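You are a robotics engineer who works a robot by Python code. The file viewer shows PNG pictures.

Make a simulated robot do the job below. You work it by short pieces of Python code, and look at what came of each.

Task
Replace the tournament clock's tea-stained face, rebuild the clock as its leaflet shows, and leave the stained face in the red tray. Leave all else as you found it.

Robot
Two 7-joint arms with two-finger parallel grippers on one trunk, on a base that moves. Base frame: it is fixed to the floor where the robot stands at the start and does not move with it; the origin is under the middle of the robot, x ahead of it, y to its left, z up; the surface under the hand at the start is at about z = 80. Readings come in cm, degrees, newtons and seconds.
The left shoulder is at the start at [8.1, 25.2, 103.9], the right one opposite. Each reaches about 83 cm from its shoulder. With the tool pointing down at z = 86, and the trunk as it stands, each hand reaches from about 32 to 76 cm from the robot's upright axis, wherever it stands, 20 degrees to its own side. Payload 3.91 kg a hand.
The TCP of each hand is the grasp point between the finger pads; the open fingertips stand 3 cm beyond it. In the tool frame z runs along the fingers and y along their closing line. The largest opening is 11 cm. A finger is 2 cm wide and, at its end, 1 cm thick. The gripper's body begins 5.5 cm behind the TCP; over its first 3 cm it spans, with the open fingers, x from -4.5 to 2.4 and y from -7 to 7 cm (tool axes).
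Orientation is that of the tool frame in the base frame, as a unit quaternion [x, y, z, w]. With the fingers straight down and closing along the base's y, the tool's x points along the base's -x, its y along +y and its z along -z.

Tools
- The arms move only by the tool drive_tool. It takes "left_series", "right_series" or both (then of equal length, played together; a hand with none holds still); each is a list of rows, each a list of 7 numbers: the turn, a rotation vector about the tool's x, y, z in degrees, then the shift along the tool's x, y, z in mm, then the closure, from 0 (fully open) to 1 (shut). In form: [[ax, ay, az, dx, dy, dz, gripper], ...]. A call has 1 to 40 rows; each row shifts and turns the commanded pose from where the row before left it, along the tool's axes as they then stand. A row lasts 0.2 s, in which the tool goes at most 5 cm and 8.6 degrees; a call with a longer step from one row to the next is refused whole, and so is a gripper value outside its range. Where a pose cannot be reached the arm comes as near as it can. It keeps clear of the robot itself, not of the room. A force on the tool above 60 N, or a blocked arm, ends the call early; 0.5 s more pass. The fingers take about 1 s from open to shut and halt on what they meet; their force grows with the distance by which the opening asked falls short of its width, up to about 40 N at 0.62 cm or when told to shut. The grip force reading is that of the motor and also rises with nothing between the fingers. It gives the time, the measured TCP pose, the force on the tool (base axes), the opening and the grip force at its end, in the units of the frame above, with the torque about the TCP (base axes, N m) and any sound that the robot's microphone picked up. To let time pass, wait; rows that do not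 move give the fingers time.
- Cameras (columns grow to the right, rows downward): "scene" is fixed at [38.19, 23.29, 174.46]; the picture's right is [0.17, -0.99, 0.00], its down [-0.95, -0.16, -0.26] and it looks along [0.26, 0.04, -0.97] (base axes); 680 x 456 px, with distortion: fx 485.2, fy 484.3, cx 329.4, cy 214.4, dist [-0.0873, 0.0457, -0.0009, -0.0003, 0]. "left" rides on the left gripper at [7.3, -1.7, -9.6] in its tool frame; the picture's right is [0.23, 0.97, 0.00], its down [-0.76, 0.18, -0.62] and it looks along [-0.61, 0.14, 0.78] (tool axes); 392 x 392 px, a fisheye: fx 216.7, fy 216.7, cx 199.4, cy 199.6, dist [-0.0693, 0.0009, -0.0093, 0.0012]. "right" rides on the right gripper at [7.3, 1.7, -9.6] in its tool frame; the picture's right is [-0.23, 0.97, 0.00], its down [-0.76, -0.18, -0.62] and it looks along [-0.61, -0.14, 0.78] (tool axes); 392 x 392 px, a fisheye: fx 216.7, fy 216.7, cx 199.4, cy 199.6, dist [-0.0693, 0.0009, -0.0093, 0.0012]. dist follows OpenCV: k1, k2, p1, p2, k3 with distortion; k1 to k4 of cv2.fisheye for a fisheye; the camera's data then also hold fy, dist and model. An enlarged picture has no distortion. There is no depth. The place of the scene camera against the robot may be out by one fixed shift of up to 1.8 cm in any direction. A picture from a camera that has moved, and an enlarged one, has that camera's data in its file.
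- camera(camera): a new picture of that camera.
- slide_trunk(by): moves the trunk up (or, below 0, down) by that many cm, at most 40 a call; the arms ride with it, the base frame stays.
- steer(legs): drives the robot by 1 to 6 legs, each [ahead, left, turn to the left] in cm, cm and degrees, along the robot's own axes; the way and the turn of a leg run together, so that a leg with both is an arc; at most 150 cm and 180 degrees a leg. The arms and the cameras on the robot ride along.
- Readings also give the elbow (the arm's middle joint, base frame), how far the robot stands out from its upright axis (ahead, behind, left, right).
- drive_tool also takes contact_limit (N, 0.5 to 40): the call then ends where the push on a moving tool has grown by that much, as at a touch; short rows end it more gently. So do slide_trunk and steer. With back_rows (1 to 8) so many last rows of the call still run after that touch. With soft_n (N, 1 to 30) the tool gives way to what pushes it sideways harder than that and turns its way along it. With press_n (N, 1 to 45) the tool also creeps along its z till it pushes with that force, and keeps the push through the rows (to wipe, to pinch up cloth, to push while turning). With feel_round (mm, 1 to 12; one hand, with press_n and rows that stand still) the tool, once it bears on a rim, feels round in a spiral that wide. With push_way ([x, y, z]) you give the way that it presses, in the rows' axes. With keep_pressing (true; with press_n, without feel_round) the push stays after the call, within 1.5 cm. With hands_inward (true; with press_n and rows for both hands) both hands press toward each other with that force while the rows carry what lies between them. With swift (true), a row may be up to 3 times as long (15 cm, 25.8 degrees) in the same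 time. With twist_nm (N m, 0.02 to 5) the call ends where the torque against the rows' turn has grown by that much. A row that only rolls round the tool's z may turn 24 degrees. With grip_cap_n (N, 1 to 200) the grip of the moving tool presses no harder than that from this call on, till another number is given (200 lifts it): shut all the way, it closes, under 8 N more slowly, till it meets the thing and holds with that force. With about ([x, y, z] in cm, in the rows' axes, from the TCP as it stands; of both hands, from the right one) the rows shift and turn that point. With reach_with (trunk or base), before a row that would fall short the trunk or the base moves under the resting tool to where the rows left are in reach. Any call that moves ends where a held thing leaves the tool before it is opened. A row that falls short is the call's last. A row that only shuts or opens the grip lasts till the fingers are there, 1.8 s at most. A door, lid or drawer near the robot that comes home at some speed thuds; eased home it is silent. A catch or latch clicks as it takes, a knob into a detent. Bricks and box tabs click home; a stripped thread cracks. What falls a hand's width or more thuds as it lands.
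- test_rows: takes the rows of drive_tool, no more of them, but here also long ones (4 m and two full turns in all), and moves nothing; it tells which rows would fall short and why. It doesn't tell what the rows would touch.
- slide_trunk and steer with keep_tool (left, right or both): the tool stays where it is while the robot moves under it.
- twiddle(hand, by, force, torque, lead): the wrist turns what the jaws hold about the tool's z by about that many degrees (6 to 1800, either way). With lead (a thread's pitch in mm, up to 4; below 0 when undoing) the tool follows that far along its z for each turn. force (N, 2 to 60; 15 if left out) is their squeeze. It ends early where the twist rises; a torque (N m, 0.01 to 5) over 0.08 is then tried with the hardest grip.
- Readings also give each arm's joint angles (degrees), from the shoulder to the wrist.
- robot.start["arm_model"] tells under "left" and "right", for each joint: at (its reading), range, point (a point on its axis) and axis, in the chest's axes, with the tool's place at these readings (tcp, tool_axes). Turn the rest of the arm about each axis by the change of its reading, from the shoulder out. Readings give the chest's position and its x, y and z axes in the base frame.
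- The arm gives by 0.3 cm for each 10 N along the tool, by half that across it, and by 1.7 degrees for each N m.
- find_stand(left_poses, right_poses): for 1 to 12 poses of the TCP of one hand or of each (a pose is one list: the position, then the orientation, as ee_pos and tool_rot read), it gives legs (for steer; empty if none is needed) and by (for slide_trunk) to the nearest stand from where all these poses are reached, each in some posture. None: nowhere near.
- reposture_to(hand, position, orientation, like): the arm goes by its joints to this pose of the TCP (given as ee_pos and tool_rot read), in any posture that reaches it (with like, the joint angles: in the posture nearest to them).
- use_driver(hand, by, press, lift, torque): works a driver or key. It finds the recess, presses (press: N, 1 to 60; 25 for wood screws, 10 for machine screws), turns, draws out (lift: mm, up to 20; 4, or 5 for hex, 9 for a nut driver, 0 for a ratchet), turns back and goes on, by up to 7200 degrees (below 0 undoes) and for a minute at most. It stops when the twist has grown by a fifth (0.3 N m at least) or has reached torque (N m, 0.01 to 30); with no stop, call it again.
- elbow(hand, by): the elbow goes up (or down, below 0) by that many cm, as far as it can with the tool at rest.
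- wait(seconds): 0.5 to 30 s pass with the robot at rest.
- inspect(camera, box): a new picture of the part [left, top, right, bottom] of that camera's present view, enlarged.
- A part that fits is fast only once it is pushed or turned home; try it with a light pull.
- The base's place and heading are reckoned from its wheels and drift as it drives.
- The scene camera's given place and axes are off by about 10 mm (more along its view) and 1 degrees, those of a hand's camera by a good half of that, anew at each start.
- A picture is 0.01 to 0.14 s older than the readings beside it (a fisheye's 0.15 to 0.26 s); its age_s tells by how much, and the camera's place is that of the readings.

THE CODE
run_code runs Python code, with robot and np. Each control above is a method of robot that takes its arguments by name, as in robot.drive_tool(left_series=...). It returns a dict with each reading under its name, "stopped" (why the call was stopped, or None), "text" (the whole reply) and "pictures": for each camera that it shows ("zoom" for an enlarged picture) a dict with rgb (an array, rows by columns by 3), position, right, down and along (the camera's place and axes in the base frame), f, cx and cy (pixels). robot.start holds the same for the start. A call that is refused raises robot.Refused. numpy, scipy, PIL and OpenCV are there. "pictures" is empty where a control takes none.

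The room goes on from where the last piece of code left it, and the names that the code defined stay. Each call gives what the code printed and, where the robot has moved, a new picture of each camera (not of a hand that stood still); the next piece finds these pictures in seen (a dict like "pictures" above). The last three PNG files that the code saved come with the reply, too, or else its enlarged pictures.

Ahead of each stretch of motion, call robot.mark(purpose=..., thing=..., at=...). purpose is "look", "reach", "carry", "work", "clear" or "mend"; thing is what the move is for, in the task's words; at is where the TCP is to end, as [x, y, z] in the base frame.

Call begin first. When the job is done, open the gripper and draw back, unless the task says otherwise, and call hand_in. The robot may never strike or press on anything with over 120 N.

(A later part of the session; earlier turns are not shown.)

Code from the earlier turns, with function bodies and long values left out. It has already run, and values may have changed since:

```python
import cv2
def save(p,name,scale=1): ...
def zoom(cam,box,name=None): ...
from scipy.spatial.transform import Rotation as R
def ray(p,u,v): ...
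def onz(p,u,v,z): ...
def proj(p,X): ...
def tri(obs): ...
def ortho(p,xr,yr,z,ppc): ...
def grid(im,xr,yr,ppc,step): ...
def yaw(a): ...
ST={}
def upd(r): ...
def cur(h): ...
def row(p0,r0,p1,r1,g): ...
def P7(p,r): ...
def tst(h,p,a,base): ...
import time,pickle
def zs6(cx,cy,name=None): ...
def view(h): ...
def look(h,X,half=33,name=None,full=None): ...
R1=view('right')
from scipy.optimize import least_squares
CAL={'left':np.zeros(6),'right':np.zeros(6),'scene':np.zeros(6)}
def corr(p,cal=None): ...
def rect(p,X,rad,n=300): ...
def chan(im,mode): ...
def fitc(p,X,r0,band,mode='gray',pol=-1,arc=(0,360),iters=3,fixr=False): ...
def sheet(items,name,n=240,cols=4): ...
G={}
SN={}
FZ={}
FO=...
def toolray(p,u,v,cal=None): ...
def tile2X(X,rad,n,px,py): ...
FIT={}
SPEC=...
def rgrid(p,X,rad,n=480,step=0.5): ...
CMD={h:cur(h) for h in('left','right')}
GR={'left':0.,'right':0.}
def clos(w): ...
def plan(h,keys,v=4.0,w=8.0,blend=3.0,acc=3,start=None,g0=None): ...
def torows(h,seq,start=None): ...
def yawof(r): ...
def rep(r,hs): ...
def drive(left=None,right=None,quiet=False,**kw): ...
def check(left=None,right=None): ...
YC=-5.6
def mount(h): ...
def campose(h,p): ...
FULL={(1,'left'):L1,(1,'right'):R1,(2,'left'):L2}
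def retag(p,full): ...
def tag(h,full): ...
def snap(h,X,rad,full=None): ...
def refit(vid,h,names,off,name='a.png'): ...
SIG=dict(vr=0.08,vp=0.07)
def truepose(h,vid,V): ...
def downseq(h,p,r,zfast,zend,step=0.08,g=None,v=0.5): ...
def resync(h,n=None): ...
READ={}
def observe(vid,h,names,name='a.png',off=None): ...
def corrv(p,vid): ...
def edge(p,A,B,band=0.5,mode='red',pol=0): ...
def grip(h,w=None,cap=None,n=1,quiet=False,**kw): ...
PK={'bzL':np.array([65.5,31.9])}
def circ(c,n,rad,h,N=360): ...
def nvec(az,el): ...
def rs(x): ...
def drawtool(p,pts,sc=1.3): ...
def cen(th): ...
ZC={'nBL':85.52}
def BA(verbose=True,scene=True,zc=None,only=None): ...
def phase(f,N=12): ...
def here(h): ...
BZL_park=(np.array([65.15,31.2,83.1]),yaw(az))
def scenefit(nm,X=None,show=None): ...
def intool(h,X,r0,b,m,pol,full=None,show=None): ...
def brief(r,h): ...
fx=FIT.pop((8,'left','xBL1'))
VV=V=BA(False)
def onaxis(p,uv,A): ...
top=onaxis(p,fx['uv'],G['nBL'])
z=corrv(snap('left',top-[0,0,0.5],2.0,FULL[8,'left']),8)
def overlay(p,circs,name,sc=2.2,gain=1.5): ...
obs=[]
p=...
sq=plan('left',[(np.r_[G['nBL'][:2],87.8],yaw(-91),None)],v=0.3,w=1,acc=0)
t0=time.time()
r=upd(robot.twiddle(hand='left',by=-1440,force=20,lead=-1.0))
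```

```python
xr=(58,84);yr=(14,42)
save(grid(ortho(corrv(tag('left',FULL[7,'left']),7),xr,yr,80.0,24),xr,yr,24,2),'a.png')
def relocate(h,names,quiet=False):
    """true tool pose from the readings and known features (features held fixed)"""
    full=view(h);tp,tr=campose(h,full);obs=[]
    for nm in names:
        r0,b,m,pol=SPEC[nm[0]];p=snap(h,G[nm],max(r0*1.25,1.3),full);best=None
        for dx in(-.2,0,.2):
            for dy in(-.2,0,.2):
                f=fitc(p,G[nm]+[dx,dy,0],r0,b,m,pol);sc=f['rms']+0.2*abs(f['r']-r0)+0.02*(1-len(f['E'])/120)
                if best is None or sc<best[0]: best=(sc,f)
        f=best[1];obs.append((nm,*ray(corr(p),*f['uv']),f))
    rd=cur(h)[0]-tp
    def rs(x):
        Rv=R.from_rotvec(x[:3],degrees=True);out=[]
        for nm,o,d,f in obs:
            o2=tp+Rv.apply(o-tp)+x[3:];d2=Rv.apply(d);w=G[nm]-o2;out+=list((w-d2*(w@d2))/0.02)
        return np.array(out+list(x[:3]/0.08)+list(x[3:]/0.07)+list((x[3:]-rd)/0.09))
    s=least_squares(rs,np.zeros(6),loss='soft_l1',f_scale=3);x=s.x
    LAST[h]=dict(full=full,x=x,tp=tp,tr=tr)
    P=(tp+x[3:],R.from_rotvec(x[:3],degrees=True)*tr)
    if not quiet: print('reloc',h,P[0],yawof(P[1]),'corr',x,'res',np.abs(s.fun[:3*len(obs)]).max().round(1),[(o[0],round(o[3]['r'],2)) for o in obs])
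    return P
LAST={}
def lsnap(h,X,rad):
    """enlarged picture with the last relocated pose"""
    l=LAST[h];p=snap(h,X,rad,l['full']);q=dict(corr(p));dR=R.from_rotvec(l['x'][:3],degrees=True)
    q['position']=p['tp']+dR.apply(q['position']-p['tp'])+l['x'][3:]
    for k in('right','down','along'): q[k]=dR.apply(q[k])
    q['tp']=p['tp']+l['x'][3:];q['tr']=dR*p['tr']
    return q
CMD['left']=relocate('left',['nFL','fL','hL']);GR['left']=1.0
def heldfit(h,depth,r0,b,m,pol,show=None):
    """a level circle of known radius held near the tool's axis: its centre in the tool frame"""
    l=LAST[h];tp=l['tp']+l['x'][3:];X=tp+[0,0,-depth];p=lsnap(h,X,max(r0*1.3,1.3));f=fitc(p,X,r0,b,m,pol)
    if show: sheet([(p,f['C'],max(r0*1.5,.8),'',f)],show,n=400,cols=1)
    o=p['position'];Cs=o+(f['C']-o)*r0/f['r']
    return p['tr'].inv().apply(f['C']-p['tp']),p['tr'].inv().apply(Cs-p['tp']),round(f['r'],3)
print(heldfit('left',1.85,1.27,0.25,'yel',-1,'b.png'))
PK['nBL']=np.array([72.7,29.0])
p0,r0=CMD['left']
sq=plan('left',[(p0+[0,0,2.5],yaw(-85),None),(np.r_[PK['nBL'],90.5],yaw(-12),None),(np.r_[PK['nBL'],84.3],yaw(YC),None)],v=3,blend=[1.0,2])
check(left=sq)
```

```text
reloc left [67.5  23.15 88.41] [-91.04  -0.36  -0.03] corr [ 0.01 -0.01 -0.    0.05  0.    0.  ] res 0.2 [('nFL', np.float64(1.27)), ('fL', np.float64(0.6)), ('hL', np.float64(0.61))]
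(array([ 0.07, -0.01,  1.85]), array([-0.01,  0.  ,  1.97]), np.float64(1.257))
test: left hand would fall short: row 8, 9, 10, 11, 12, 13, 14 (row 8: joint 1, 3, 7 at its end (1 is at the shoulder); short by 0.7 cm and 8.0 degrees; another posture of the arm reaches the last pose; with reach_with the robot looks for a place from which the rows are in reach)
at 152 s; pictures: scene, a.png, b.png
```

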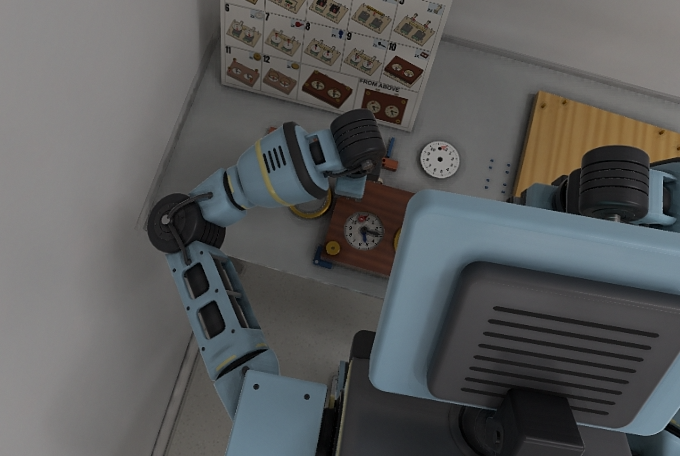

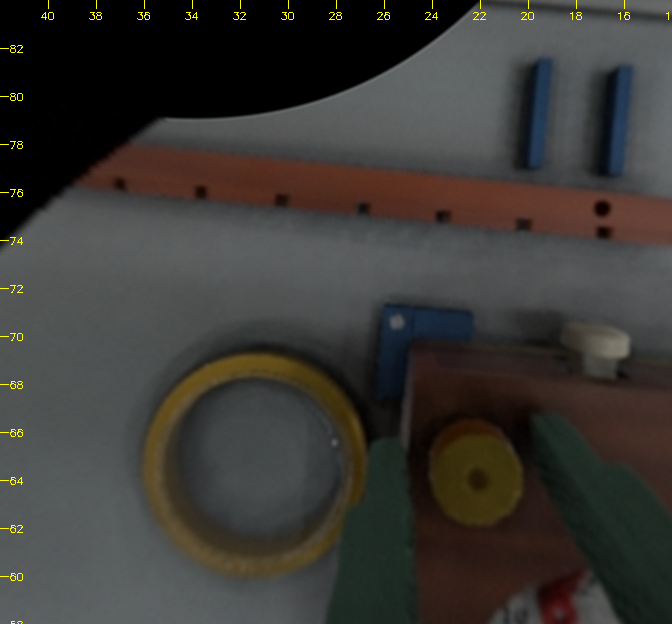

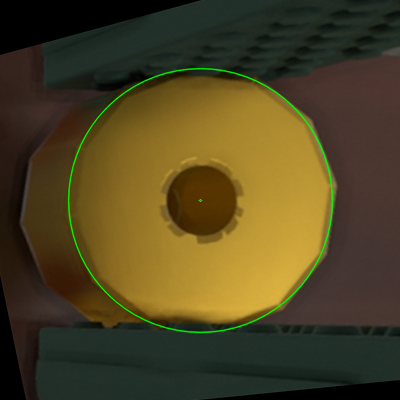

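```python
PK['nBL']=np.array([73.0,29.4])
sq=plan('left',[(p0+[0,0,2.3],yaw(-97),None),(np.r_[PK['nBL'],90.0],yaw(190),None),(np.r_[PK['nBL'],84.3],yaw(180+YC),None)],v=3,blend=[1.0,2])
def setdown(h,zend,lim=3,step=0.09,quiet=False):
    p,r0=CMD[h];n=int(np.ceil((p[2]-zend)/step))
    sq=[(np.r_[p[:2],p[2]-(p[2]-zend)*(i+1)/n],r0,GR[h]) for i in range(n)]
    r=drive(**{h:sq},contact_limit=lim,quiet=quiet)
    if r['stopped']:
        a,b=resync(h);CMD[h]=(np.r_[p[:2],a[2]],r0);print('touch at',a)
    return r
if check(left=sq):
    robot.mark(purpose='carry',thing='back left nut',at=[*PK['nBL'],83.5])
    r=drive(left=sq)
    if not r['stopped']: r=setdown('left',82.9)
zoom('left',[140,110,250,220],'a.png')
```

```text
test: every row is in reach
left pos [72.99 29.43 84.3 ] yaw/tilt [174.5   -0.1   -0.23] meas-cmd [-0.01  0.03  0.  ] [-0.23 -0.1   0.1 ] F [0.3, 0.2, 0.1] T [0.01, 0.01, -0.01] w 2.32 gf 23.4 elb [50.07, 49.81, 100.47]
t 155.1 stopped: None out [65.4, 31.5, 55.4, 42.2] ["left joints allow a turn about the tool's z of: [210.0, -130.0]"]
left pos [73.05 29.5  83.47] yaw/tilt [174.61  -0.1   -0.23] meas-cmd [0.05 0.1  0.57] [-0.23 -0.1   0.21] F [-0.5, -0.4, -0.1] T [0.02, 0.0, 0.0] w 2.32 gf 24.0 elb [49.84, 49.71, 99.92]
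t 158.0 stopped: stopped in row 12 (left hand): the force on the tool changed by as much as was asked; the commanded pose now lies on the row's line, as far along as the tool got out [65.5, 31.5, 55.3, 42.2] ["left joints allow a turn about the tool's z of: [210.0, -130.0]", "stopped in row 12 (left hand): the force on the tool changed by as much as was asked; the commanded pose now lies on the row's line, as far along as the tool got"]
touch at [72.96 29.56 83.46]
at 158 s; pictures: scene, left, a.png
```

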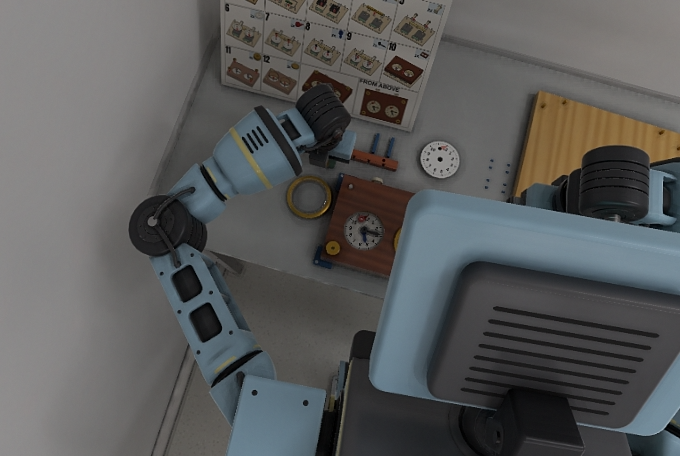

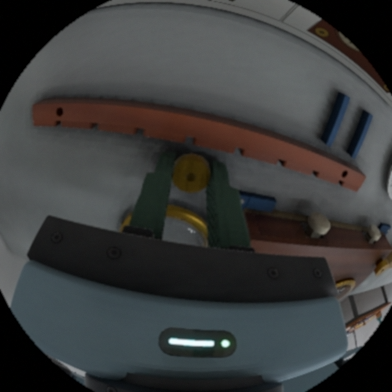

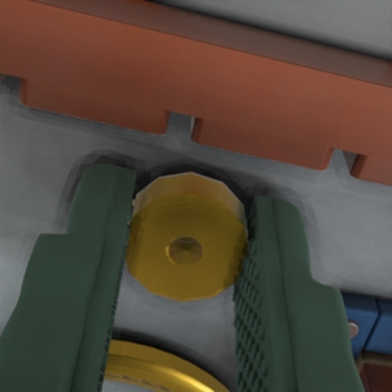

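```python
PARK={'nBL':CMD['left'],'bzL':BZL_park}
def release(h,w,n=2,dz=0.0):
    p,r0=CMD[h]
    return drive(**{h:[(p+[0,0,dz],r0,clos(w))]},quiet=True)
robot.mark(purpose='clear',thing='back left nut',at=[*PK['nBL'],89])
release('left',4.2)
p0,r0=CMD['left']
sq=plan('left',[(p0+[0,0,7.2],yaw(165),None),(np.r_[G['nFL'][:2],90.0],yaw(69.6),None)],blend=2.5)
robot.mark(purpose='reach',thing='front left nut',at=[*G['nFL'][:2],87.4])
if check(left=sq): r=drive(left=sq)
observe(9,'left',['nFL','fL','hL','hR'],name='c.png')
VV=V=BA(False);print(V[9,'left'],truepose('left',9,V)[0],G['nFL'])
zs6(345,170,'a.png')
```

```text
test: every row is in reach
left pos [54.69 24.51 90.22] yaw/tilt [69.8   0.06 -0.32] meas-cmd [-0.07  0.1   0.22] [-0.32  0.06  0.2 ] F [0.2, 0.2, 0.2] T [0.0, -0.01, 0.0] w 4.23 gf 0.0 elb [46.24, 53.52, 102.56]
t 162.3 stopped: None out [48.2, 31.5, 58.5, 42.3] ["left joints allow a turn about the tool's z of: [140.0, -200.0]"]
nFL [-0.21 -0.04  0.  ] 1.273 0.009
fL [-0.34 -0.22  0.  ] 0.6 0.002
hL [-0.34 -0.17  0.  ] 0.605 0.003
hR [0.08 0.25 0.  ] 0.603 0.024
[-0.03 -0.14 -0.1   0.13  0.05  0.21] [54.83 24.52 90.36] [54.72 24.41 85.54]
at 162 s; pictures: scene, left, c.png, a.png
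```

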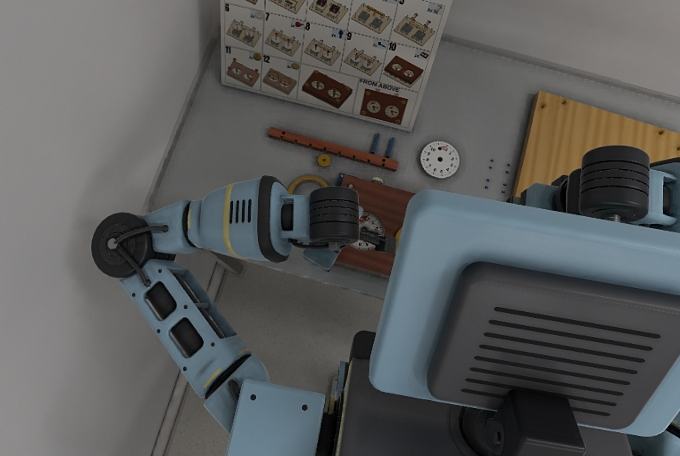

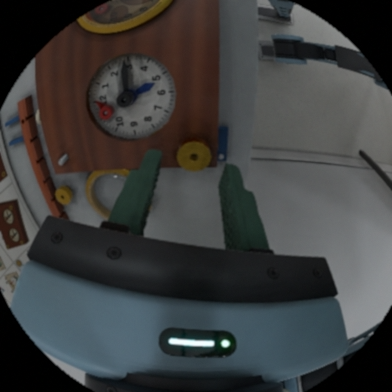

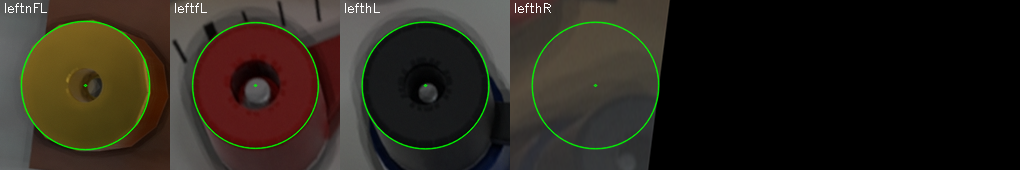

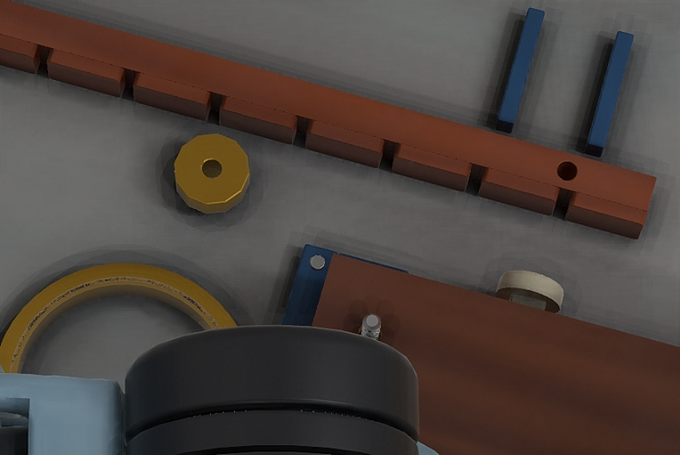

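```python
OLD={k:FIT.pop(k) for k in list(FIT) if k[0] in(7,8,9)}
VV=V=BA(False);print(CAL['left'],G['nFL'],G['hL'])
def relocate(h,names,quiet=False,show=None):
    """tool pose in the clock's frame, from the readings and known features"""
    full=view(h);tp,tr=campose(h,full);obs=[];items=[]
    for nm in names:
        r0,b,m,pol=SPEC[nm[0]];p=snap(h,G[nm],max(r0*1.25,1.3),full);best=None
        for dx in(-.3,-.1,.1,.3):
            for dy in(-.3,-.1,.1,.3):
                f=fitc(p,G[nm]+[dx,dy,0],r0,b,m,pol);sc=f['rms']+0.2*abs(f['r']-r0)+0.02*(1-len(f['E'])/120)
                if best is None or sc<best[0]: best=(sc,f)
        f=best[1];items.append((p,f['C'],max(r0*1.35,.6),nm,f))
        if f['rms']<0.017: obs.append((nm,*ray(corr(p),*f['uv']),f))
        else: print('bad fit',nm,f['rms'])
    if show: sheet(items,show,n=170,cols=6)
    rd=cur(h)[0]-tp
    def rs(x):
        Rv=R.from_rotvec(x[:3],degrees=True);out=[]
        for nm,o,d,f in obs:
            o2=tp+Rv.apply(o-tp)+x[3:];d2=Rv.apply(d);w=G[nm]-o2;out+=list((w-d2*(w@d2))/0.015)
        return np.array(out+list(x[:3]/[.1,.1,.4])+list(x[3:]/[.25,.25,.07])+list((x[3:]-rd)/[.25,.25,.09]))
    s=least_squares(rs,np.zeros(6),loss='soft_l1',f_scale=3);x=s.x
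    LAST[h]=dict(full=full,x=x,tp=tp,tr=tr)
    P=(tp+x[3:],R.from_rotvec(x[:3],degrees=True)*tr)
    if not quiet: print('reloc',h,P[0],yawof(P[1]),'corr',x,'res',np.abs(s.fun[:3*len(obs)]).max().round(1),[(o[0],round(float(o[3]['r']),2)) for o in obs])
    return P
CMD['left']=relocate('left',['nFL','fL','hL'])
print(CMD['left'][0]-G['nFL'])
```

```text
[-0.08 -0.13  0.26  0.3   0.49 -0.35] [54.79 24.4  85.55] [59.54 19.22 84.68]
reloc left [54.93 24.5  90.17] [71.23 -0.1  -0.21] corr [-0.01 -0.04  1.43  0.22  0.04  0.02] res 0.6 [('nFL', 1.27), ('fL', 0.6), ('hL', 0.6)]
[0.14 0.1  4.62]
at 162 s; pictures: 330_zoom.png, 331_zoom.png, 332_zoom.png
```

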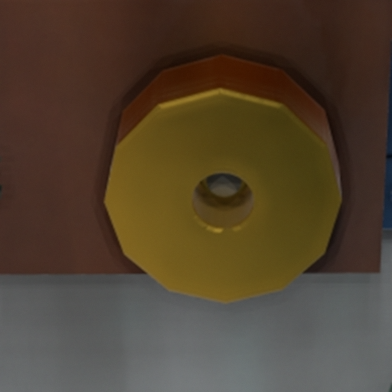

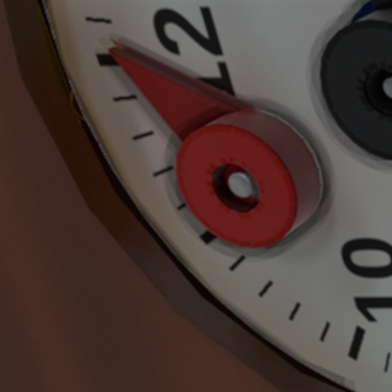

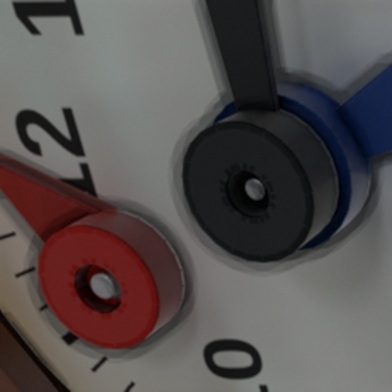

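```python
def compare_static(names):
    full=view('right');out={}
    for nm in names:
        r0,b,m,pol=SPEC[nm[0]];p=snap('right',G[nm],max(r0*1.25,1.3),full)
        f0=FIT[1,'right',nm];X0=onz(corr(f0['p']),*f0['uv'],G[nm][2])
        f=fitc(p,X0,r0,b,m,pol);out[nm]=f['C']-X0;print(nm,out[nm],round(f['r'],3),round(f['rms'],3))
    print(campose('right',full)[0]-campose('right',R1)[0])
    return out
o=compare_static(['sFR','nFR','nBR','bzR','hR','fR'])
zoom('right',[230,25,330,150],'a.png')
```

```text
sFR [-0.16 -0.02  0.  ] 0.244 0.003
nFR [-0.16  0.05  0.  ] 1.274 0.008
nBR [-0.16  0.05  0.  ] 1.277 0.009
bzR [-0.17  0.05  0.  ] 4.433 0.008
hR [-0.17  0.03  0.  ] 0.579 0.019
fR [-0.16  0.05  0.  ] 0.601 0.004
[-0.01  0.    0.01]
at 162 s; pictures: a.png
```

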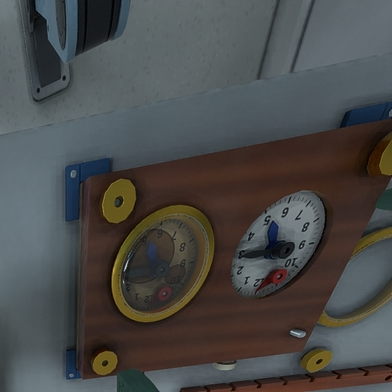

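```python
o=compare_static(['sFR','sFL','hL','fL','nFL'])
for k in sorted(OLD):
    f=OLD[k];print(k,onz(corr(f['p']),*f['uv'],G[k[2]][2])-G[k[2]])
for nm in('sFL',):
    p=snap('left',G[nm],1.3);f=fitc(p,G[nm]+[-.2,0,0],*SPEC['s']);print(nm,f['C']-G[nm],f['r'],f['rms'])
p=lsnap('left',[59.54,19.22,83],4.6);save(p,'a.png',2)
```

```text
sFR [-0.16 -0.02  0.  ] 0.243 0.004
sFL [-0.15  0.01  0.  ] 0.247 0.014
hL [-0.15  0.07  0.  ] 0.613 0.006
fL [-0.15  0.06  0.  ] 0.605 0.006
nFL [-0.17  0.07  0.  ] 1.276 0.012
[-0.01  0.    0.01]
(7, 'left', 'fL') [-0.13  0.08  0.  ]
(7, 'left', 'nBR') [-0.18  0.05  0.  ]
(8, 'left', 'fL') [-0.1   0.13  0.  ]
(8, 'left', 'hL') [-0.09  0.14  0.  ]
(8, 'left', 'nFL') [-0.07  0.11  0.  ]
(9, 'left', 'fL') [-0.36 -0.22  0.  ]
(9, 'left', 'hL') [-0.37 -0.16  0.  ]
(9, 'left', 'hR') [0.05 0.26 0.  ]
(9, 'left', 'nFL') [-0.23 -0.03  0.  ]
sFL [-0.19 -0.06  0.  ] 0.24751453313149618 0.0037526281841779585
at 162 s; pictures: a.png
```

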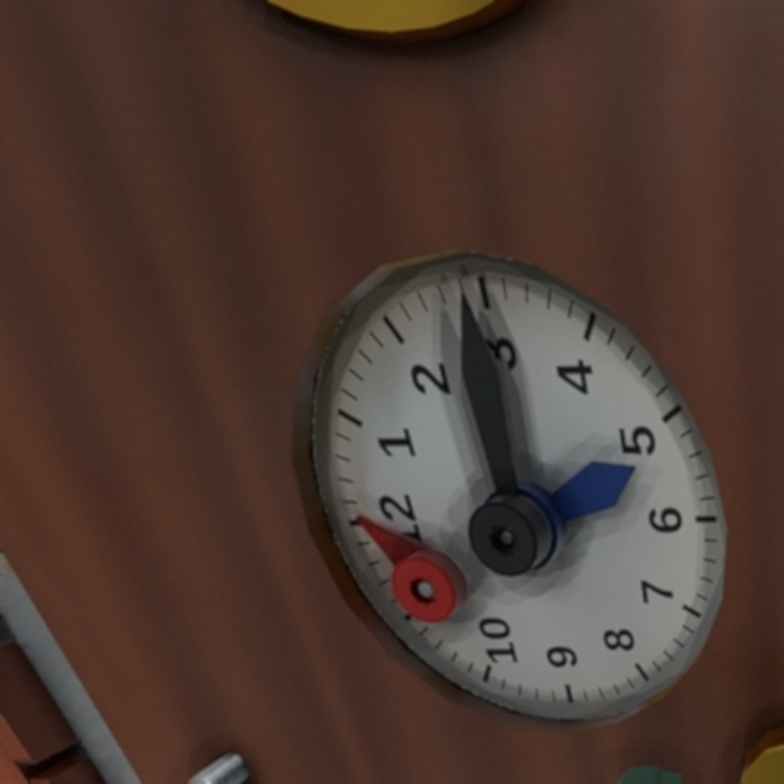

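```python
def settle(): return upd(robot.wait(seconds=0.5))
settle()
CMD['left']=relocate('left',['nFL','fL','hL','sFL'],show='a.png')
```

```text
reloc left [54.73 24.45 90.19] [69.8   0.13 -0.09] corr [ 0.1   0.02 -0.14  0.03 -0.17  0.1 ] res 1.6 [('nFL', 1.27), ('fL', 0.6), ('hL', 0.6), ('sFL', 0.25)]
at 163 s; pictures: scene, a.png
```

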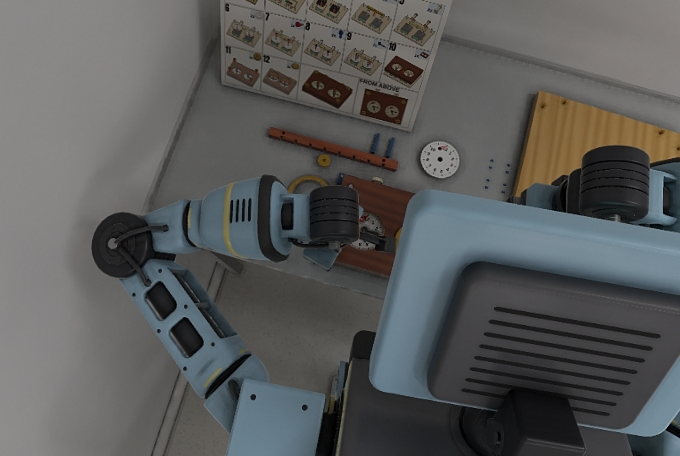

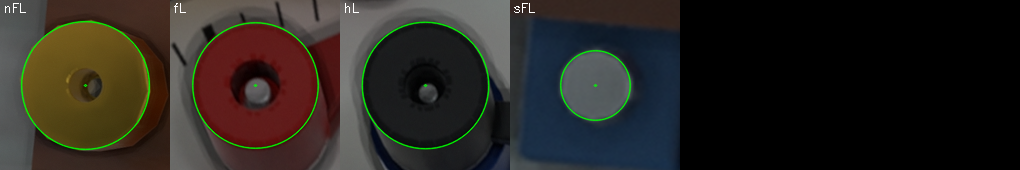

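```python
STALE={(1,'left'),(1,'right'),(2,'left'),(5,'left')}
SH=np.array([0,0.065,0])
def BA(verbose=True,scene=True,zc=None):
    zc=zc or ZC
    fits={k:f for k,f in FIT.items() if scene or k[1]!='scene'}
    names=sorted({k[2] for k in fits}); views=sorted({k[:2] for k in fits if k[1]!='scene'})
    cams=['left','right','scene']
    x0=np.concatenate([CAL[c] for c in cams]+[G[n] for n in names]+[np.zeros(6*len(views)),[0.95,0.08]])
    raw={k:ray(f['p'],*f['uv']) for k,f in fits.items()}
    fraw=[(FZ[k],sy,sx,*ray(FZ[k],*uv)) for k,sy,sx,uv in FO]
    rd={v:READ[v][0]-campose(v[1],FULL[v])[0] for v in views if v in READ and v not in STALE}
    def res(x,det=False):
        cal={c:x[6*i:6*i+6] for i,c in enumerate(cams)};P={n:x[18+3*i:21+3*i] for i,n in enumerate(names)}
        o0=18+3*len(names);V={v:x[o0+6*i:o0+6*i+6] for i,v in enumerate(views)};a,dl=x[-2:]
        out=[];D={}
        Rc={c:R.from_rotvec(cal[c][:3],degrees=True).as_matrix() for c in cams}
        Rv=dict(zip(views,R.from_rotvec(np.array([V[v][:3] for v in views]),degrees=True).as_matrix()))
        for k,f in fits.items():
            o,d=raw[k];h=k[1];p=f['p']
            if h=='scene': o=o+cal[h][3:];d=Rc[h]@d;s=0.04
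            else:
                if 'T' not in p: p['T']=p['tr'].as_matrix()
                T=p['T'];o=o+T@cal[h][3:];d=T@Rc[h]@T.T@d
                o=p['tp']+Rv[k[:2]]@(o-p['tp'])+V[k[:2]][3:];d=Rv[k[:2]]@d;s=0.015 if k[2][0]!='b' else 0.06
            w=P[k[2]]-(SH if k[0]<7 and k[2][0]!='s' else 0)-o;e=w-d*(w@d);out+=list(e/s);D[k]=np.linalg.norm(e)
        for p,sy,sx,o,d in fraw:
            if 'T' not in p: p['T']=p['tr'].as_matrix()
            h=p['h'];T=p['T'];o=T.T@(o-p['tp'])+cal[h][3:];d=Rc[h]@T.T@d
            w=np.array([sx*a,sy*(p['w']/2+dl),3.0])-o;e=w-d*(w@d);out+=list(e/0.03);D['fing',h,sy,sx,p['w']]=np.linalg.norm(e)
        for c in cams: out+=list(cal[c][:3]/(0.6 if c!='scene' else 1))+list(cal[c][3:]/(0.5 if c!='scene' else 1.5))
        for v in views:
            st=v in STALE
            out+=list(V[v][:3]/([.2,.2,.8] if st else SIG['vr']))+list(V[v][3:]/(0.25 if st else SIG['vp']))
            if v in rd: out+=list((V[v][3:]-rd[v])/0.09)
        out+=[(a-0.95)/0.1,(dl-0.05)/0.1]
        for grp in(['nFR','nBR','nFL','nBL'],['sFR','sFL','sBL','sBR'],['hR','hL'],['fR','fL'],['bzR','bzL']):
            g=[P[n][2] for n in grp if n in P]
            if len(g)>1: out+=list((np.array(g)-np.mean(g))/0.02)
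        for n,z in zc.items(): out.append((P[n][2]-z)/0.05)
        return (cal,P,V,a,dl,D) if det else np.array(out)
    s=least_squares(res,x0,loss='soft_l1',f_scale=3.0)
    cal,P,V,a,dl,D=res(s.x,True)
    for c in cams: CAL[c]=cal[c].copy()
    for n in names: G[n]=P[n].copy()
    sd=np.sqrt(np.diag(np.linalg.inv(s.jac.T@s.jac)))
    if verbose:
        for i,c in enumerate(cams): print(c,cal[c],'+-',sd[6*i:6*i+6])
        for i,n in enumerate(names): print(n,P[n],'+-',sd[18+3*i:21+3*i])
        print('a,dl',round(a,3),round(dl,3),'cost',round(s.cost,1)); print('worst',[(k,round(float(v),3)) for k,v in sorted(D.items(),key=lambda t:-t[1])[:4]])
        for v in views: print(v,V[v])
    return V
for k in OLD:
    if k[0] in(7,8): FIT[k]=OLD[k]
observe(10,'left',['nFL','fL','hL','sFL'],name='b.png')
observe(10,'right',['sFR','nFR','nBR','fR','hL','fL','nFL','sFL'],name='c.png')
VV=V=BA()
```

```text
nFL [-0.04  0.14  0.  ] 1.267 0.009
fL [-0.07  0.16  0.  ] 0.598 0.002
hL [-0.06  0.16  0.  ] 0.603 0.003
sFL [-0.03  0.06  0.  ] 0.246 0.004
sFR [-0.06  0.01  0.  ] 0.246 0.004
nFR [-0.05  0.09  0.  ] 1.275 0.008
nBR [-0.02  0.07  0.  ] 1.279 0.009
fR [-0.03  0.1   0.  ] 0.601 0.004
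hL [-0.01  0.15  0.  ] 0.613 0.006
fL [-0.01  0.14  0.  ] 0.607 0.005
nFL [-0.05  0.15  0.  ] 1.281 0.019
sFL [-0.04  0.1   0.  ] 0.25 0.014
left [ 0.   -0.2   0.4   0.34  0.54 -0.37] +- [0.09 0.1  0.1  0.03 0.03 0.04]
right [-0.01  0.25  0.15 -0.16 -0.16 -0.43] +- [0.11 0.14 0.11 0.05 0.04 0.06]
scene [-0.28  0.33  0.61 -0.32 -0.92 -0.16] +- [0.49 0.48 0.16 0.74 0.8  0.33]
bzL [59.49 19.28 84.34] +- [0.04 0.05 0.08]
bzR [58.49  8.89 84.34] +- [0.06 0.06 0.08]
fL [61.75 20.12 83.75] +- [0.03 0.02 0.04]
fR [60.74  9.72 83.75] +- [0.03 0.03 0.04]
hL [59.49 19.28 84.68] +- [0.03 0.03 0.04]
hR [58.5   8.89 84.69] +- [0.03 0.03 0.04]
nBL [67.55 23.25 85.55] +- [0.03 0.03 0.04]
nBR [65.62  3.45 85.55] +- [0.04 0.04 0.04]
nFL [54.74 24.48 85.55] +- [0.03 0.03 0.04]
nFR [52.83  4.69 85.57] +- [0.04 0.04 0.04]
sFL [52.43 27.22 80.69] +- [0.03 0.04 0.05]
sFR [50.03  2.32 80.69] +- [0.05 0.04 0.05]
a,dl 0.964 0.117 cost 30.4
worst [(('fing', 'right', 1, -1, 11.01), 0.028), (('fing', 'left', 1, 1, 11.0), 0.026), (('fing', 'right', 1, 1, 11.01), 0.022), ((1, 'right', 'hR'), 0.018)]
(1, 'left') [ 0.14 -0.05  0.02 -0.08 -0.06  0.14]
(1, 'right') [ 0.05 -0.05 -0.03 -0.25 -0.06 -0.02]
(2, 'left') [-0.04 -0.06  0.06 -0.    0.    0.09]
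(3, 'left') [-0.   -0.    0.01 -0.02  0.03 -0.  ]
(4, 'left') [ 0.01 -0.01 -0.   -0.12 -0.05  0.01]
(5, 'left') [-0.04 -0.01  0.06  0.03 -0.12  0.11]
(6, 'left') [ 0.01  0.02 -0.06 -0.06 -0.01  0.07]
(7, 'left') [ 0.   -0.01  0.05  0.1  -0.02  0.01]
(8, 'left') [-0.02  0.    0.01  0.07 -0.05  0.03]
(10, 'left') [ 0.    0.   -0.   -0.   -0.08  0.06]
(10, 'right') [-0.01  0.02 -0.   -0.06 -0.01 -0.06]
at 163 s; pictures: b.png, c.png
```

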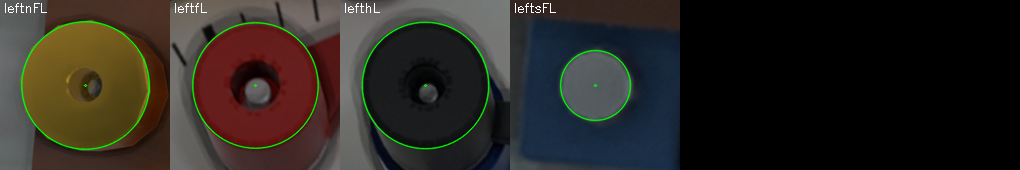

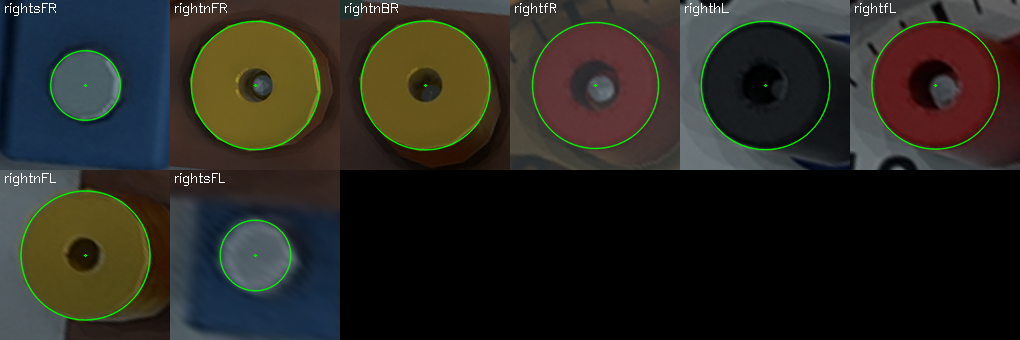

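```python
def unscrew(h,nm,ya):
    sq=plan(h,[(np.r_[G[nm][:2],87.4],yaw(ya),None)],v=1.2,acc=2)
    drive(**{h:sq})
    robot.mark(purpose='work',thing={'nFL':'front left nut','nFR':'front right nut','nBR':'back right nut'}[nm],at=[*G[nm][:2],88.5])
    tot=0
    for i in range(3):
        r=upd(robot.twiddle(hand=h,by=-1800,force=20,lead=-1.0));brief(r,h)
        if r['stopped']: break
    return r
CMD['left']=truepose('left',10,V)
r=unscrew('left','nFL',69.6)
```

```text
left pos [54.81 24.4  87.4 ] yaw/tilt [69.48 -0.25  0.45] meas-cmd [ 0.07 -0.08  0.  ] [ 0.45 -0.25 -0.12] F [0.0, 0.2, 0.8] T [-0.02, 0.0, 0.02] w 4.23 gf 0.1 elb [46.15, 53.46, 100.87]
t 164.0 stopped: None out [48.2, 31.5, 58.5, 42.3] ["left joints allow a turn about the tool's z of: [140.0, -200.0]"]
left [54.8  24.44 87.75] [-110.94    0.64    0.53] F [-0.4, -0.8, -0.7] T [0.0, 0.02, 0.0] w 3.86 gf 0.0 elb [46.75, 51.01, 94.15] t 235.4 None
['fingers rolled: -1080.0', 'strokes: 7']
left [54.81 24.34 88.47] [-110.78    0.74    0.46] F [-0.1, -0.1, 0.2] T [0.0, -0.03, -0.03] w 2.49 gf 18.2 elb [46.86, 51.64, 96.42] t 286.0 it has come off its thread and is still held
['fingers rolled: -600.0', 'strokes: 6', 'stopped: it has come off its thread and is still held']
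at 286 s; pictures: scene, left
```

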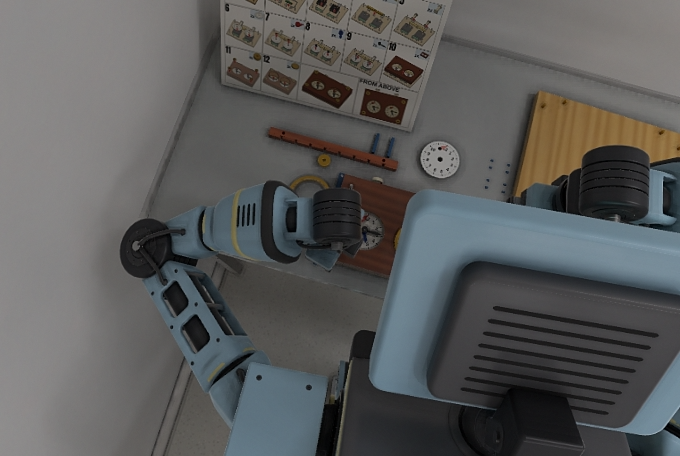

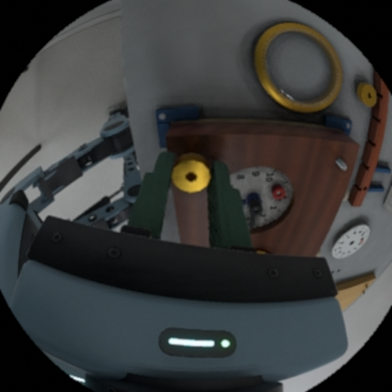

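```python
settle();CMD['left']=relocate('left',['fL','hL','sFL']);GR['left']=1.0
print(heldfit('left',1.85,1.27,0.25,'yel',-1,'b.png'))
PK['nFL']=np.array([73.2,35.6]);p0,r0=CMD['left']
sq=plan('left',[(p0+[0,0,2.3],yaw(-115),None),(np.r_[PK['nFL'],90.0],yaw(182),None),(np.r_[PK['nFL'],84.2],yaw(180+YC),None)],v=3.5,blend=[1.0,2])
if check(left=sq):
    robot.mark(purpose='carry',thing='front left nut',at=[*PK['nFL'],83.5])
    r=drive(left=sq)
    if not r['stopped']: r=setdown('left',82.9)
zoom('left',[140,110,250,220],'a.png')
```

```text
reloc left [54.75 24.31 88.28] [-110.8     0.75    0.35] corr [-0.    0.    0.15  0.06 -0.06  0.04] res 0.5 [('fL', 0.6), ('hL', 0.61), ('sFL', 0.24)]
(array([0.09, 0.01, 1.85]), array([-0.35,  0.07,  2.53]), np.float64(1.201))
test: every row is in reach
left pos [73.24 35.51 84.33] yaw/tilt [174.61   0.    -0.  ] meas-cmd [ 0.04 -0.09  0.13] [0.   0.   0.21] F [0.1, -0.5, -0.8] T [-0.02, 0.0, -0.02] w 2.48 gf 22.8 elb [47.7, 52.46, 99.63]
t 289.4 stopped: None out [65.7, 31.6, 57.7, 42.2] ["left joints allow a turn about the tool's z of: [200.0, -140.0]"]
left pos [73.24 35.73 83.38] yaw/tilt [174.73   0.    -0.  ] meas-cmd [0.04 0.13 0.48] [0.   0.   0.33] F [1.1, 0.5, 0.7] T [-0.01, 0.01, 0.01] w 2.48 gf 23.6 elb [47.18, 52.31, 99.34]
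t 292.5 stopped: stopped in row 13 (left hand): the force on the tool changed by as much as was asked; the commanded pose now lies on the row's line, as far along as the tool got out [65.7, 31.6, 57.7, 42.2] ["left joints allow a turn about the tool's z of: [200.0, -140.0]", "stopped in row 13 (left hand): the force on the tool changed by as much as was asked; the commanded pose now lies on the row's line, as far along as the tool got"]
touch at [73.2  35.67 83.42]
at 293 s; pictures: scene, left, b.png, a.png
```

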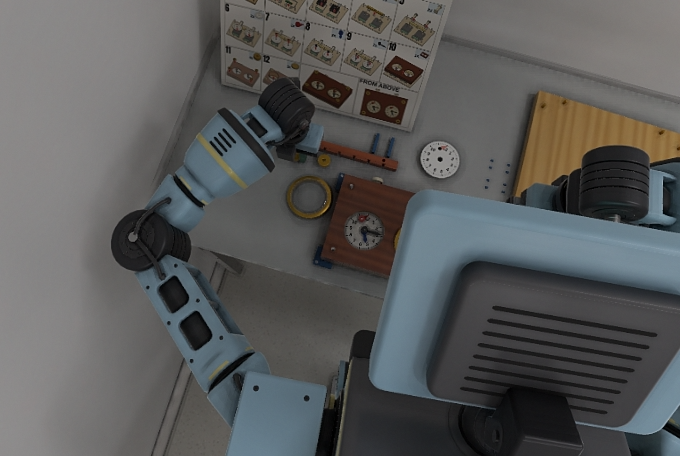

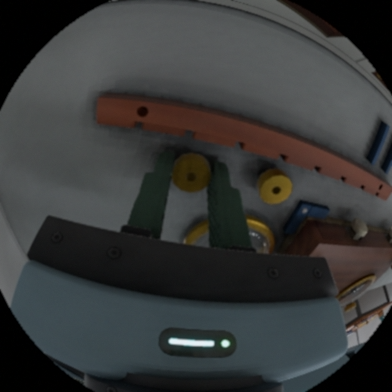

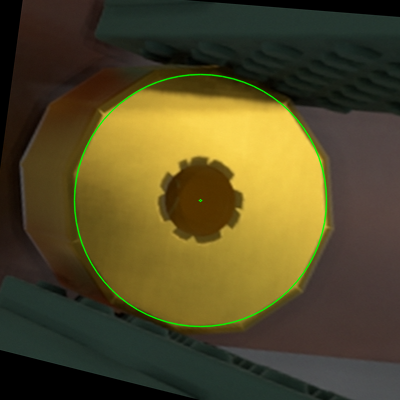

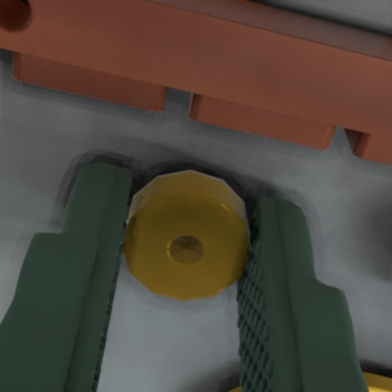

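```python
PARK['nFL']=CMD['left']
robot.mark(purpose='clear',thing='front left nut',at=[71,34,92])
release('left',4.2)
p0,r0=CMD['left']
sl=plan('left',[(p0+[0,0,5],None,None),(np.array([70.5,33,92.5]),None,None)],v=2.5,blend=2.5)
CMD['right']=truepose('right',10,V)
sr=plan('right',[(np.r_[G['hR'][:2],90.3],yaw(YC-90),clos(10.0))])
robot.mark(purpose='reach',thing='right bezel',at=[*G['hR'][:2],86.95])
if check(left=sl,right=sr): r=drive(left=sl,right=sr)
settle()
observe(11,'right',['nFR','nBR','fR','hR','hL','fL','bzR'],name='c.png')
```

```text
Traceback (most recent call last):
  File "code59", line 10, in <module>
    if check(left=sl,right=sr): r=drive(left=sl,right=sr)
       ~~~~~^^^^^^^^^^^^^^^^^^
  File "code21", line 56, in check
    t=robot.test_rows(**args)['text']; print('test:',t[:400]); return t.startswith('every')
      ~~~~~~~~~~~~~~~^^^^^^^^
Refused: give rows for one hand, or as many for the one as for the other
at 293 s; pictures: scene, left
```

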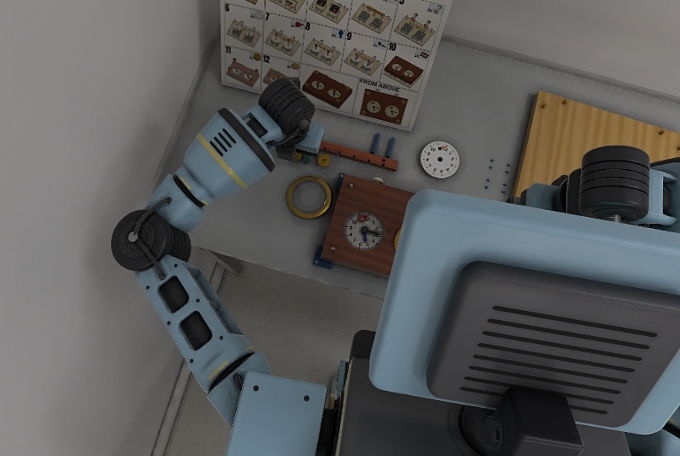

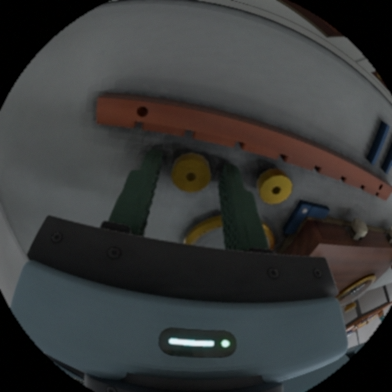

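```python
def check(left=None,right=None):
    seqs={h:s for h,s in(('left',left),('right',right)) if s};n=max(len(s) for s in seqs.values())
    args={h+'_series':torows(h,(s+[s[-1]]*(n-len(s)))[:40]) for h,s in seqs.items()}
    t=robot.test_rows(**args)['text']; print('test:',t[:400]); return t.startswith('every')
if check(left=sl,right=sr):
    r=drive(left=sl,right=sr)
    settle()
    observe(11,'right',['nFR','nBR','fR','hR','hL','fL','bzR'],name='c.png')
```

```text
test: every row is in reach
left pos [70.49 32.9  92.65] yaw/tilt [174.73   0.    -0.  ] meas-cmd [-0.01 -0.1   0.15] [0.   0.   0.33] F [0.1, -0.6, 0.8] T [0.02, 0.0, 0.04] w 4.19 gf 0.0 elb [47.82, 52.17, 103.5]
right pos [58.41  8.94 90.35] yaw/tilt [-95.43  -0.08   0.08] meas-cmd [-0.09  0.05  0.05] [ 0.08 -0.08  0.17] F [0.0, 0.3, -0.7] T [-0.02, -0.01, -0.02] w 10.0 gf 0.0 elb [57.99, -21.67, 111.95]
t 296.9 stopped: None out [63.0, 31.6, 57.8, 31.3] ["left joints allow a turn about the tool's z of: [210.0, -130.0]", "right joints allow a turn about the tool's z of: [170.0, -180.0]"]
nFR [ 0.06 -0.12  0.  ] 1.276 0.012
nBR [ 0.15 -0.23  0.  ] 1.291 0.026
fR [ 0.11 -0.12  0.  ] 0.603 0.003
hR [0.17 0.22 0.  ] 0.6 0.009
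hL [ 0.12 -0.07  0.  ] 0.608 0.002
fL [ 0.13 -0.06  0.  ] 0.605 0.002
bzR [ 0.09 -0.14  0.  ] 4.452 0.005
at 297 s; pictures: scene, right, left, c.png
```

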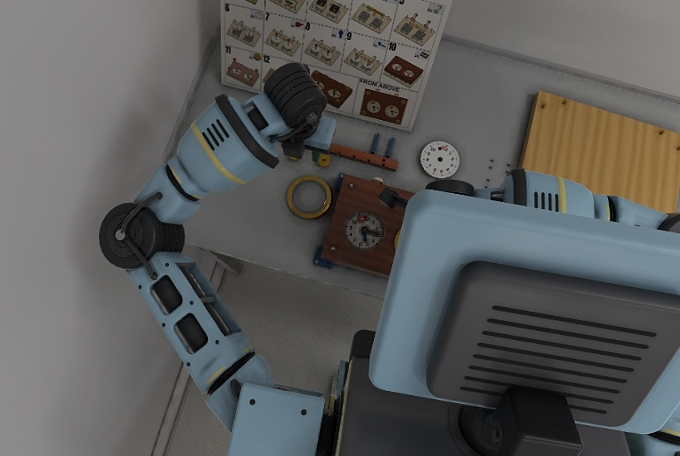

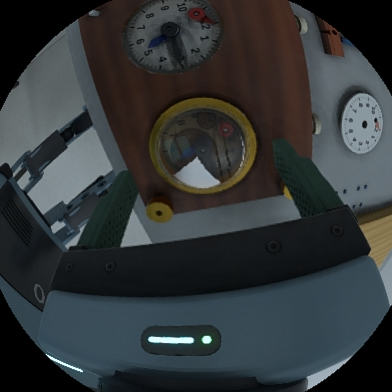

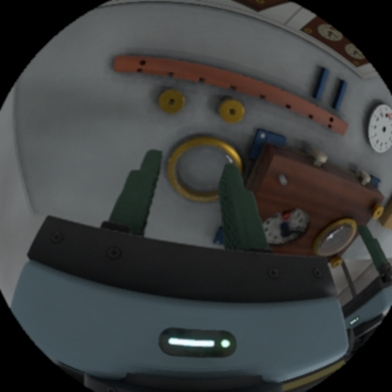

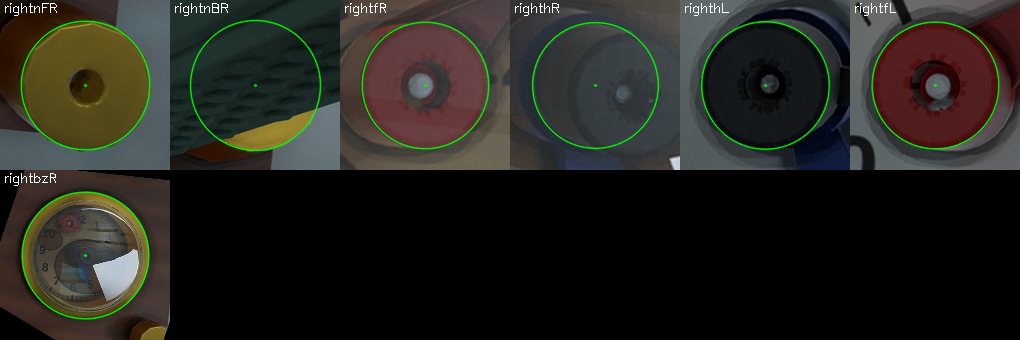

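```python
del FIT[11,'right','nBR'],FIT[11,'right','hR']
SN[11,'right','dialL']=snap('right',[59.5,19.28,83],4.3,FULL[11,'right']);SN[11,'right','new']=snap('right',[77.8,6.2,81.3],4.6,FULL[11,'right'])
VV=V=BA()
CMD['right']=truepose('right',11,V);print(CMD['right'][0],yawof(CMD['right'][1]))
sq=plan('right',[(np.r_[G['hR'][:2],87.4],yaw(YC-90),None)],v=1.3,acc=2)
r=drive(right=sq,quiet=True)
r=setdown('right',86.5,lim=3,step=0.08)
```

```text
left [ 0.   -0.21  0.38  0.35  0.53 -0.38] +- [0.09 0.1  0.09 0.03 0.03 0.04]
right [-0.01  0.23  0.09 -0.15 -0.17 -0.43] +- [0.1  0.13 0.1  0.04 0.04 0.05]
scene [-0.29  0.32  0.63 -0.34 -0.92 -0.11] +- [0.49 0.48 0.15 0.74 0.8  0.33]
bzL [59.49 19.26 84.36] +- [0.04 0.05 0.08]
bzR [58.49  8.86 84.36] +- [0.05 0.05 0.08]
fL [61.76 20.11 83.76] +- [0.02 0.02 0.04]
fR [60.75  9.7  83.77] +- [0.03 0.03 0.04]
hL [59.5  19.26 84.7 ] +- [0.02 0.02 0.04]
hR [58.51  8.87 84.7 ] +- [0.03 0.03 0.04]
nBL [67.55 23.24 85.57] +- [0.03 0.03 0.04]
nBR [65.63  3.43 85.56] +- [0.03 0.03 0.04]
nFL [54.74 24.46 85.57] +- [0.03 0.03 0.04]
nFR [52.84  4.66 85.59] +- [0.04 0.04 0.04]
sFL [52.43 27.2  80.7 ] +- [0.03 0.04 0.05]
sFR [50.04  2.29 80.7 ] +- [0.04 0.04 0.05]
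a,dl 0.965 0.122 cost 34.1
worst [(('fing', 'right', 1, -1, 11.01), 0.039), (('fing', 'left', 1, 1, 11.0), 0.028), ((1, 'right', 'hR'), 0.018), (('fing', 'right', 1, 1, 11.01), 0.018)]
(1, 'left') [ 0.14 -0.06  0.02 -0.07 -0.08  0.15]
(1, 'right') [ 0.04 -0.05 -0.07 -0.23 -0.07 -0.  ]
(2, 'left') [-0.03 -0.07  0.06 -0.   -0.01  0.1 ]
(3, 'left') [-0.   -0.01  0.01 -0.01  0.01  0.  ]
(4, 'left') [ 0.01 -0.01  0.   -0.12 -0.05  0.02]
(5, 'left') [-0.04 -0.01  0.06  0.03 -0.12  0.12]
(6, 'left') [ 0.01  0.02 -0.06 -0.04 -0.02  0.07]
(7, 'left') [-0.   -0.01  0.05  0.1  -0.03  0.01]
(8, 'left') [-0.02  0.    0.01  0.08 -0.07  0.03]
(10, 'left') [-0.   -0.    0.   -0.   -0.09  0.06]
(10, 'right') [-0.    0.01 -0.04 -0.04 -0.03 -0.04]
(11, 'right') [ 0.01  0.02  0.05 -0.09  0.05 -0.05]
[58.43  9.05 90.32] [-95.45  -0.03   0.06]
right pos [58.51  8.89 87.07] yaw/tilt [-96.     0.08   0.09] meas-cmd [0.   0.02 0.57] [ 0.08  0.08 -0.4 ] F [-0.3, 0.9, 0.5] T [0.0, 0.01, 0.0] w 10.0 gf 0.1 elb [58.38, -21.55, 110.11]
t 301.1 stopped: stopped in row 10 (right hand): the force on the tool changed by as much as was asked; the commanded pose now lies on the row's line, as far along as the tool got out [63.0, 31.6, 57.8, 31.3] ["right joints allow a turn about the tool's z of: [170.0, -180.0]", "stopped in row 10 (right hand): the force on the tool changed by as much as was asked; the commanded pose now lies on the row's line, as far along as the tool got"]
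touch at [58.56  8.84 87.03]
at 301 s; pictures: scene, right, 401_zoom.png, 402_zoom.png
```

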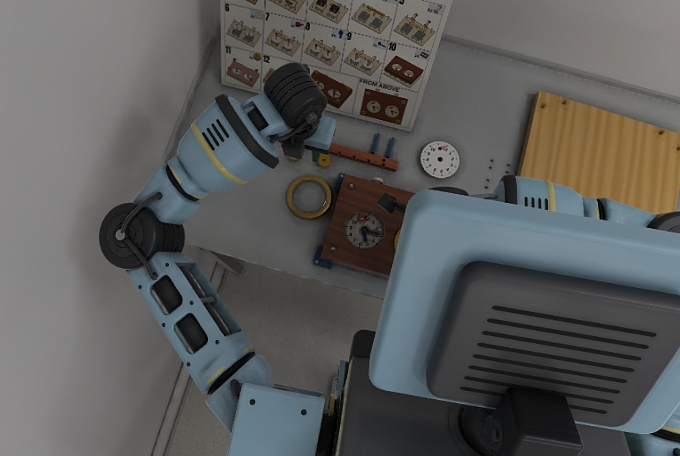

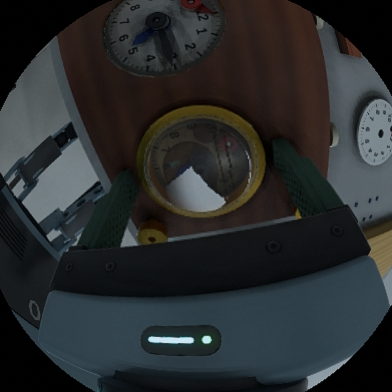

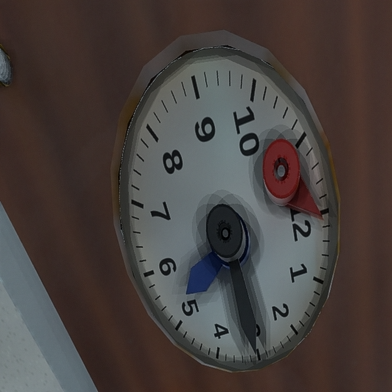

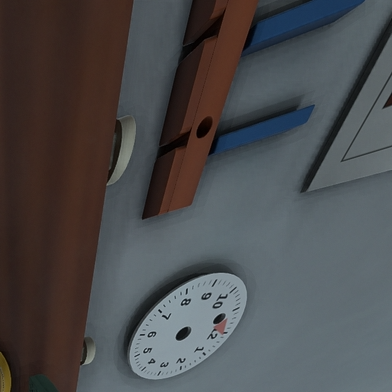

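```python
p0,r0=CMD['right'];p0=p0-[0,0,0.13]
robot.mark(purpose='work',thing='right bezel',at=[*G['hR'][:2],87.8])
r=drive(right=[(p0,r0,GR['right']),(p0,r0,1.0)],grip_cap_n=14)
def bezel_uv(h):
    full=view(h);tp,tr=campose(h,full);p=snap(h,tp-[0,0,2.6],5.0,full);f=fitc(p,tp-[0,0,2.6],4.44,0.3,'yel',-1)
    return tr.inv().apply(f['C']-tp),round(f['r'],3),round(f['rms'],3)
print(bezel_uv('right'))
sq=[(p0+[0,0,0.12*(i+1)],r0,1.0) for i in range(7)]
r=drive(right=sq,contact_limit=16)
for i in range(3):
    upd(robot.wait(seconds=0.7));print(ST['right_gripper_width'],ST['right_grip_force'],ST['right_mean force'],bezel_uv('right'))
zoom('right',[120,90,290,260],'a.png')
```

```text
right pos [58.49  8.88 87.07] yaw/tilt [-96.     0.08   0.09] meas-cmd [-0.02  0.01  0.17] [ 0.08  0.08 -0.4 ] F [0.1, 0.0, 2.5] T [-0.03, 0.06, 0.0] w 8.75 gf 12.6 elb [58.4, -21.73, 110.11]
t 302.8 stopped: None out [63.0, 31.6, 57.8, 31.3] ["right joints allow a turn about the tool's z of: [170.0, -180.0]"]
(array([-0.03, -0.01,  2.6 ]), np.float64(4.442), 0.008)
right pos [58.46  8.88 87.33] yaw/tilt [-95.91   0.08   0.09] meas-cmd [-0.05  0.01 -0.41] [ 0.08  0.08 -0.31] F [0.0, 1.5, -6.8] T [0.01, 0.03, 0.02] w 8.76 gf 12.3 elb [58.15, -21.76, 110.19]
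t 304.7 stopped: None out [63.0, 31.5, 57.8, 31.3] ["right joints allow a turn about the tool's z of: [170.0, -180.0]"]
8.75 11.3 [-0.97, 0.43, -7.36] (array([ 0.02, -0.  ,  2.6 ]), np.float64(4.432), 0.012)
8.75 12.5 [-1.24, 0.21, -7.18] (array([ 0.02, -0.  ,  2.6 ]), np.float64(4.431), 0.011)
8.75 12.1 [-0.67, -0.03, -7.43] (array([ 0.02, -0.  ,  2.6 ]), np.float64(4.431), 0.012)
at 307 s; pictures: scene, right, a.png
```

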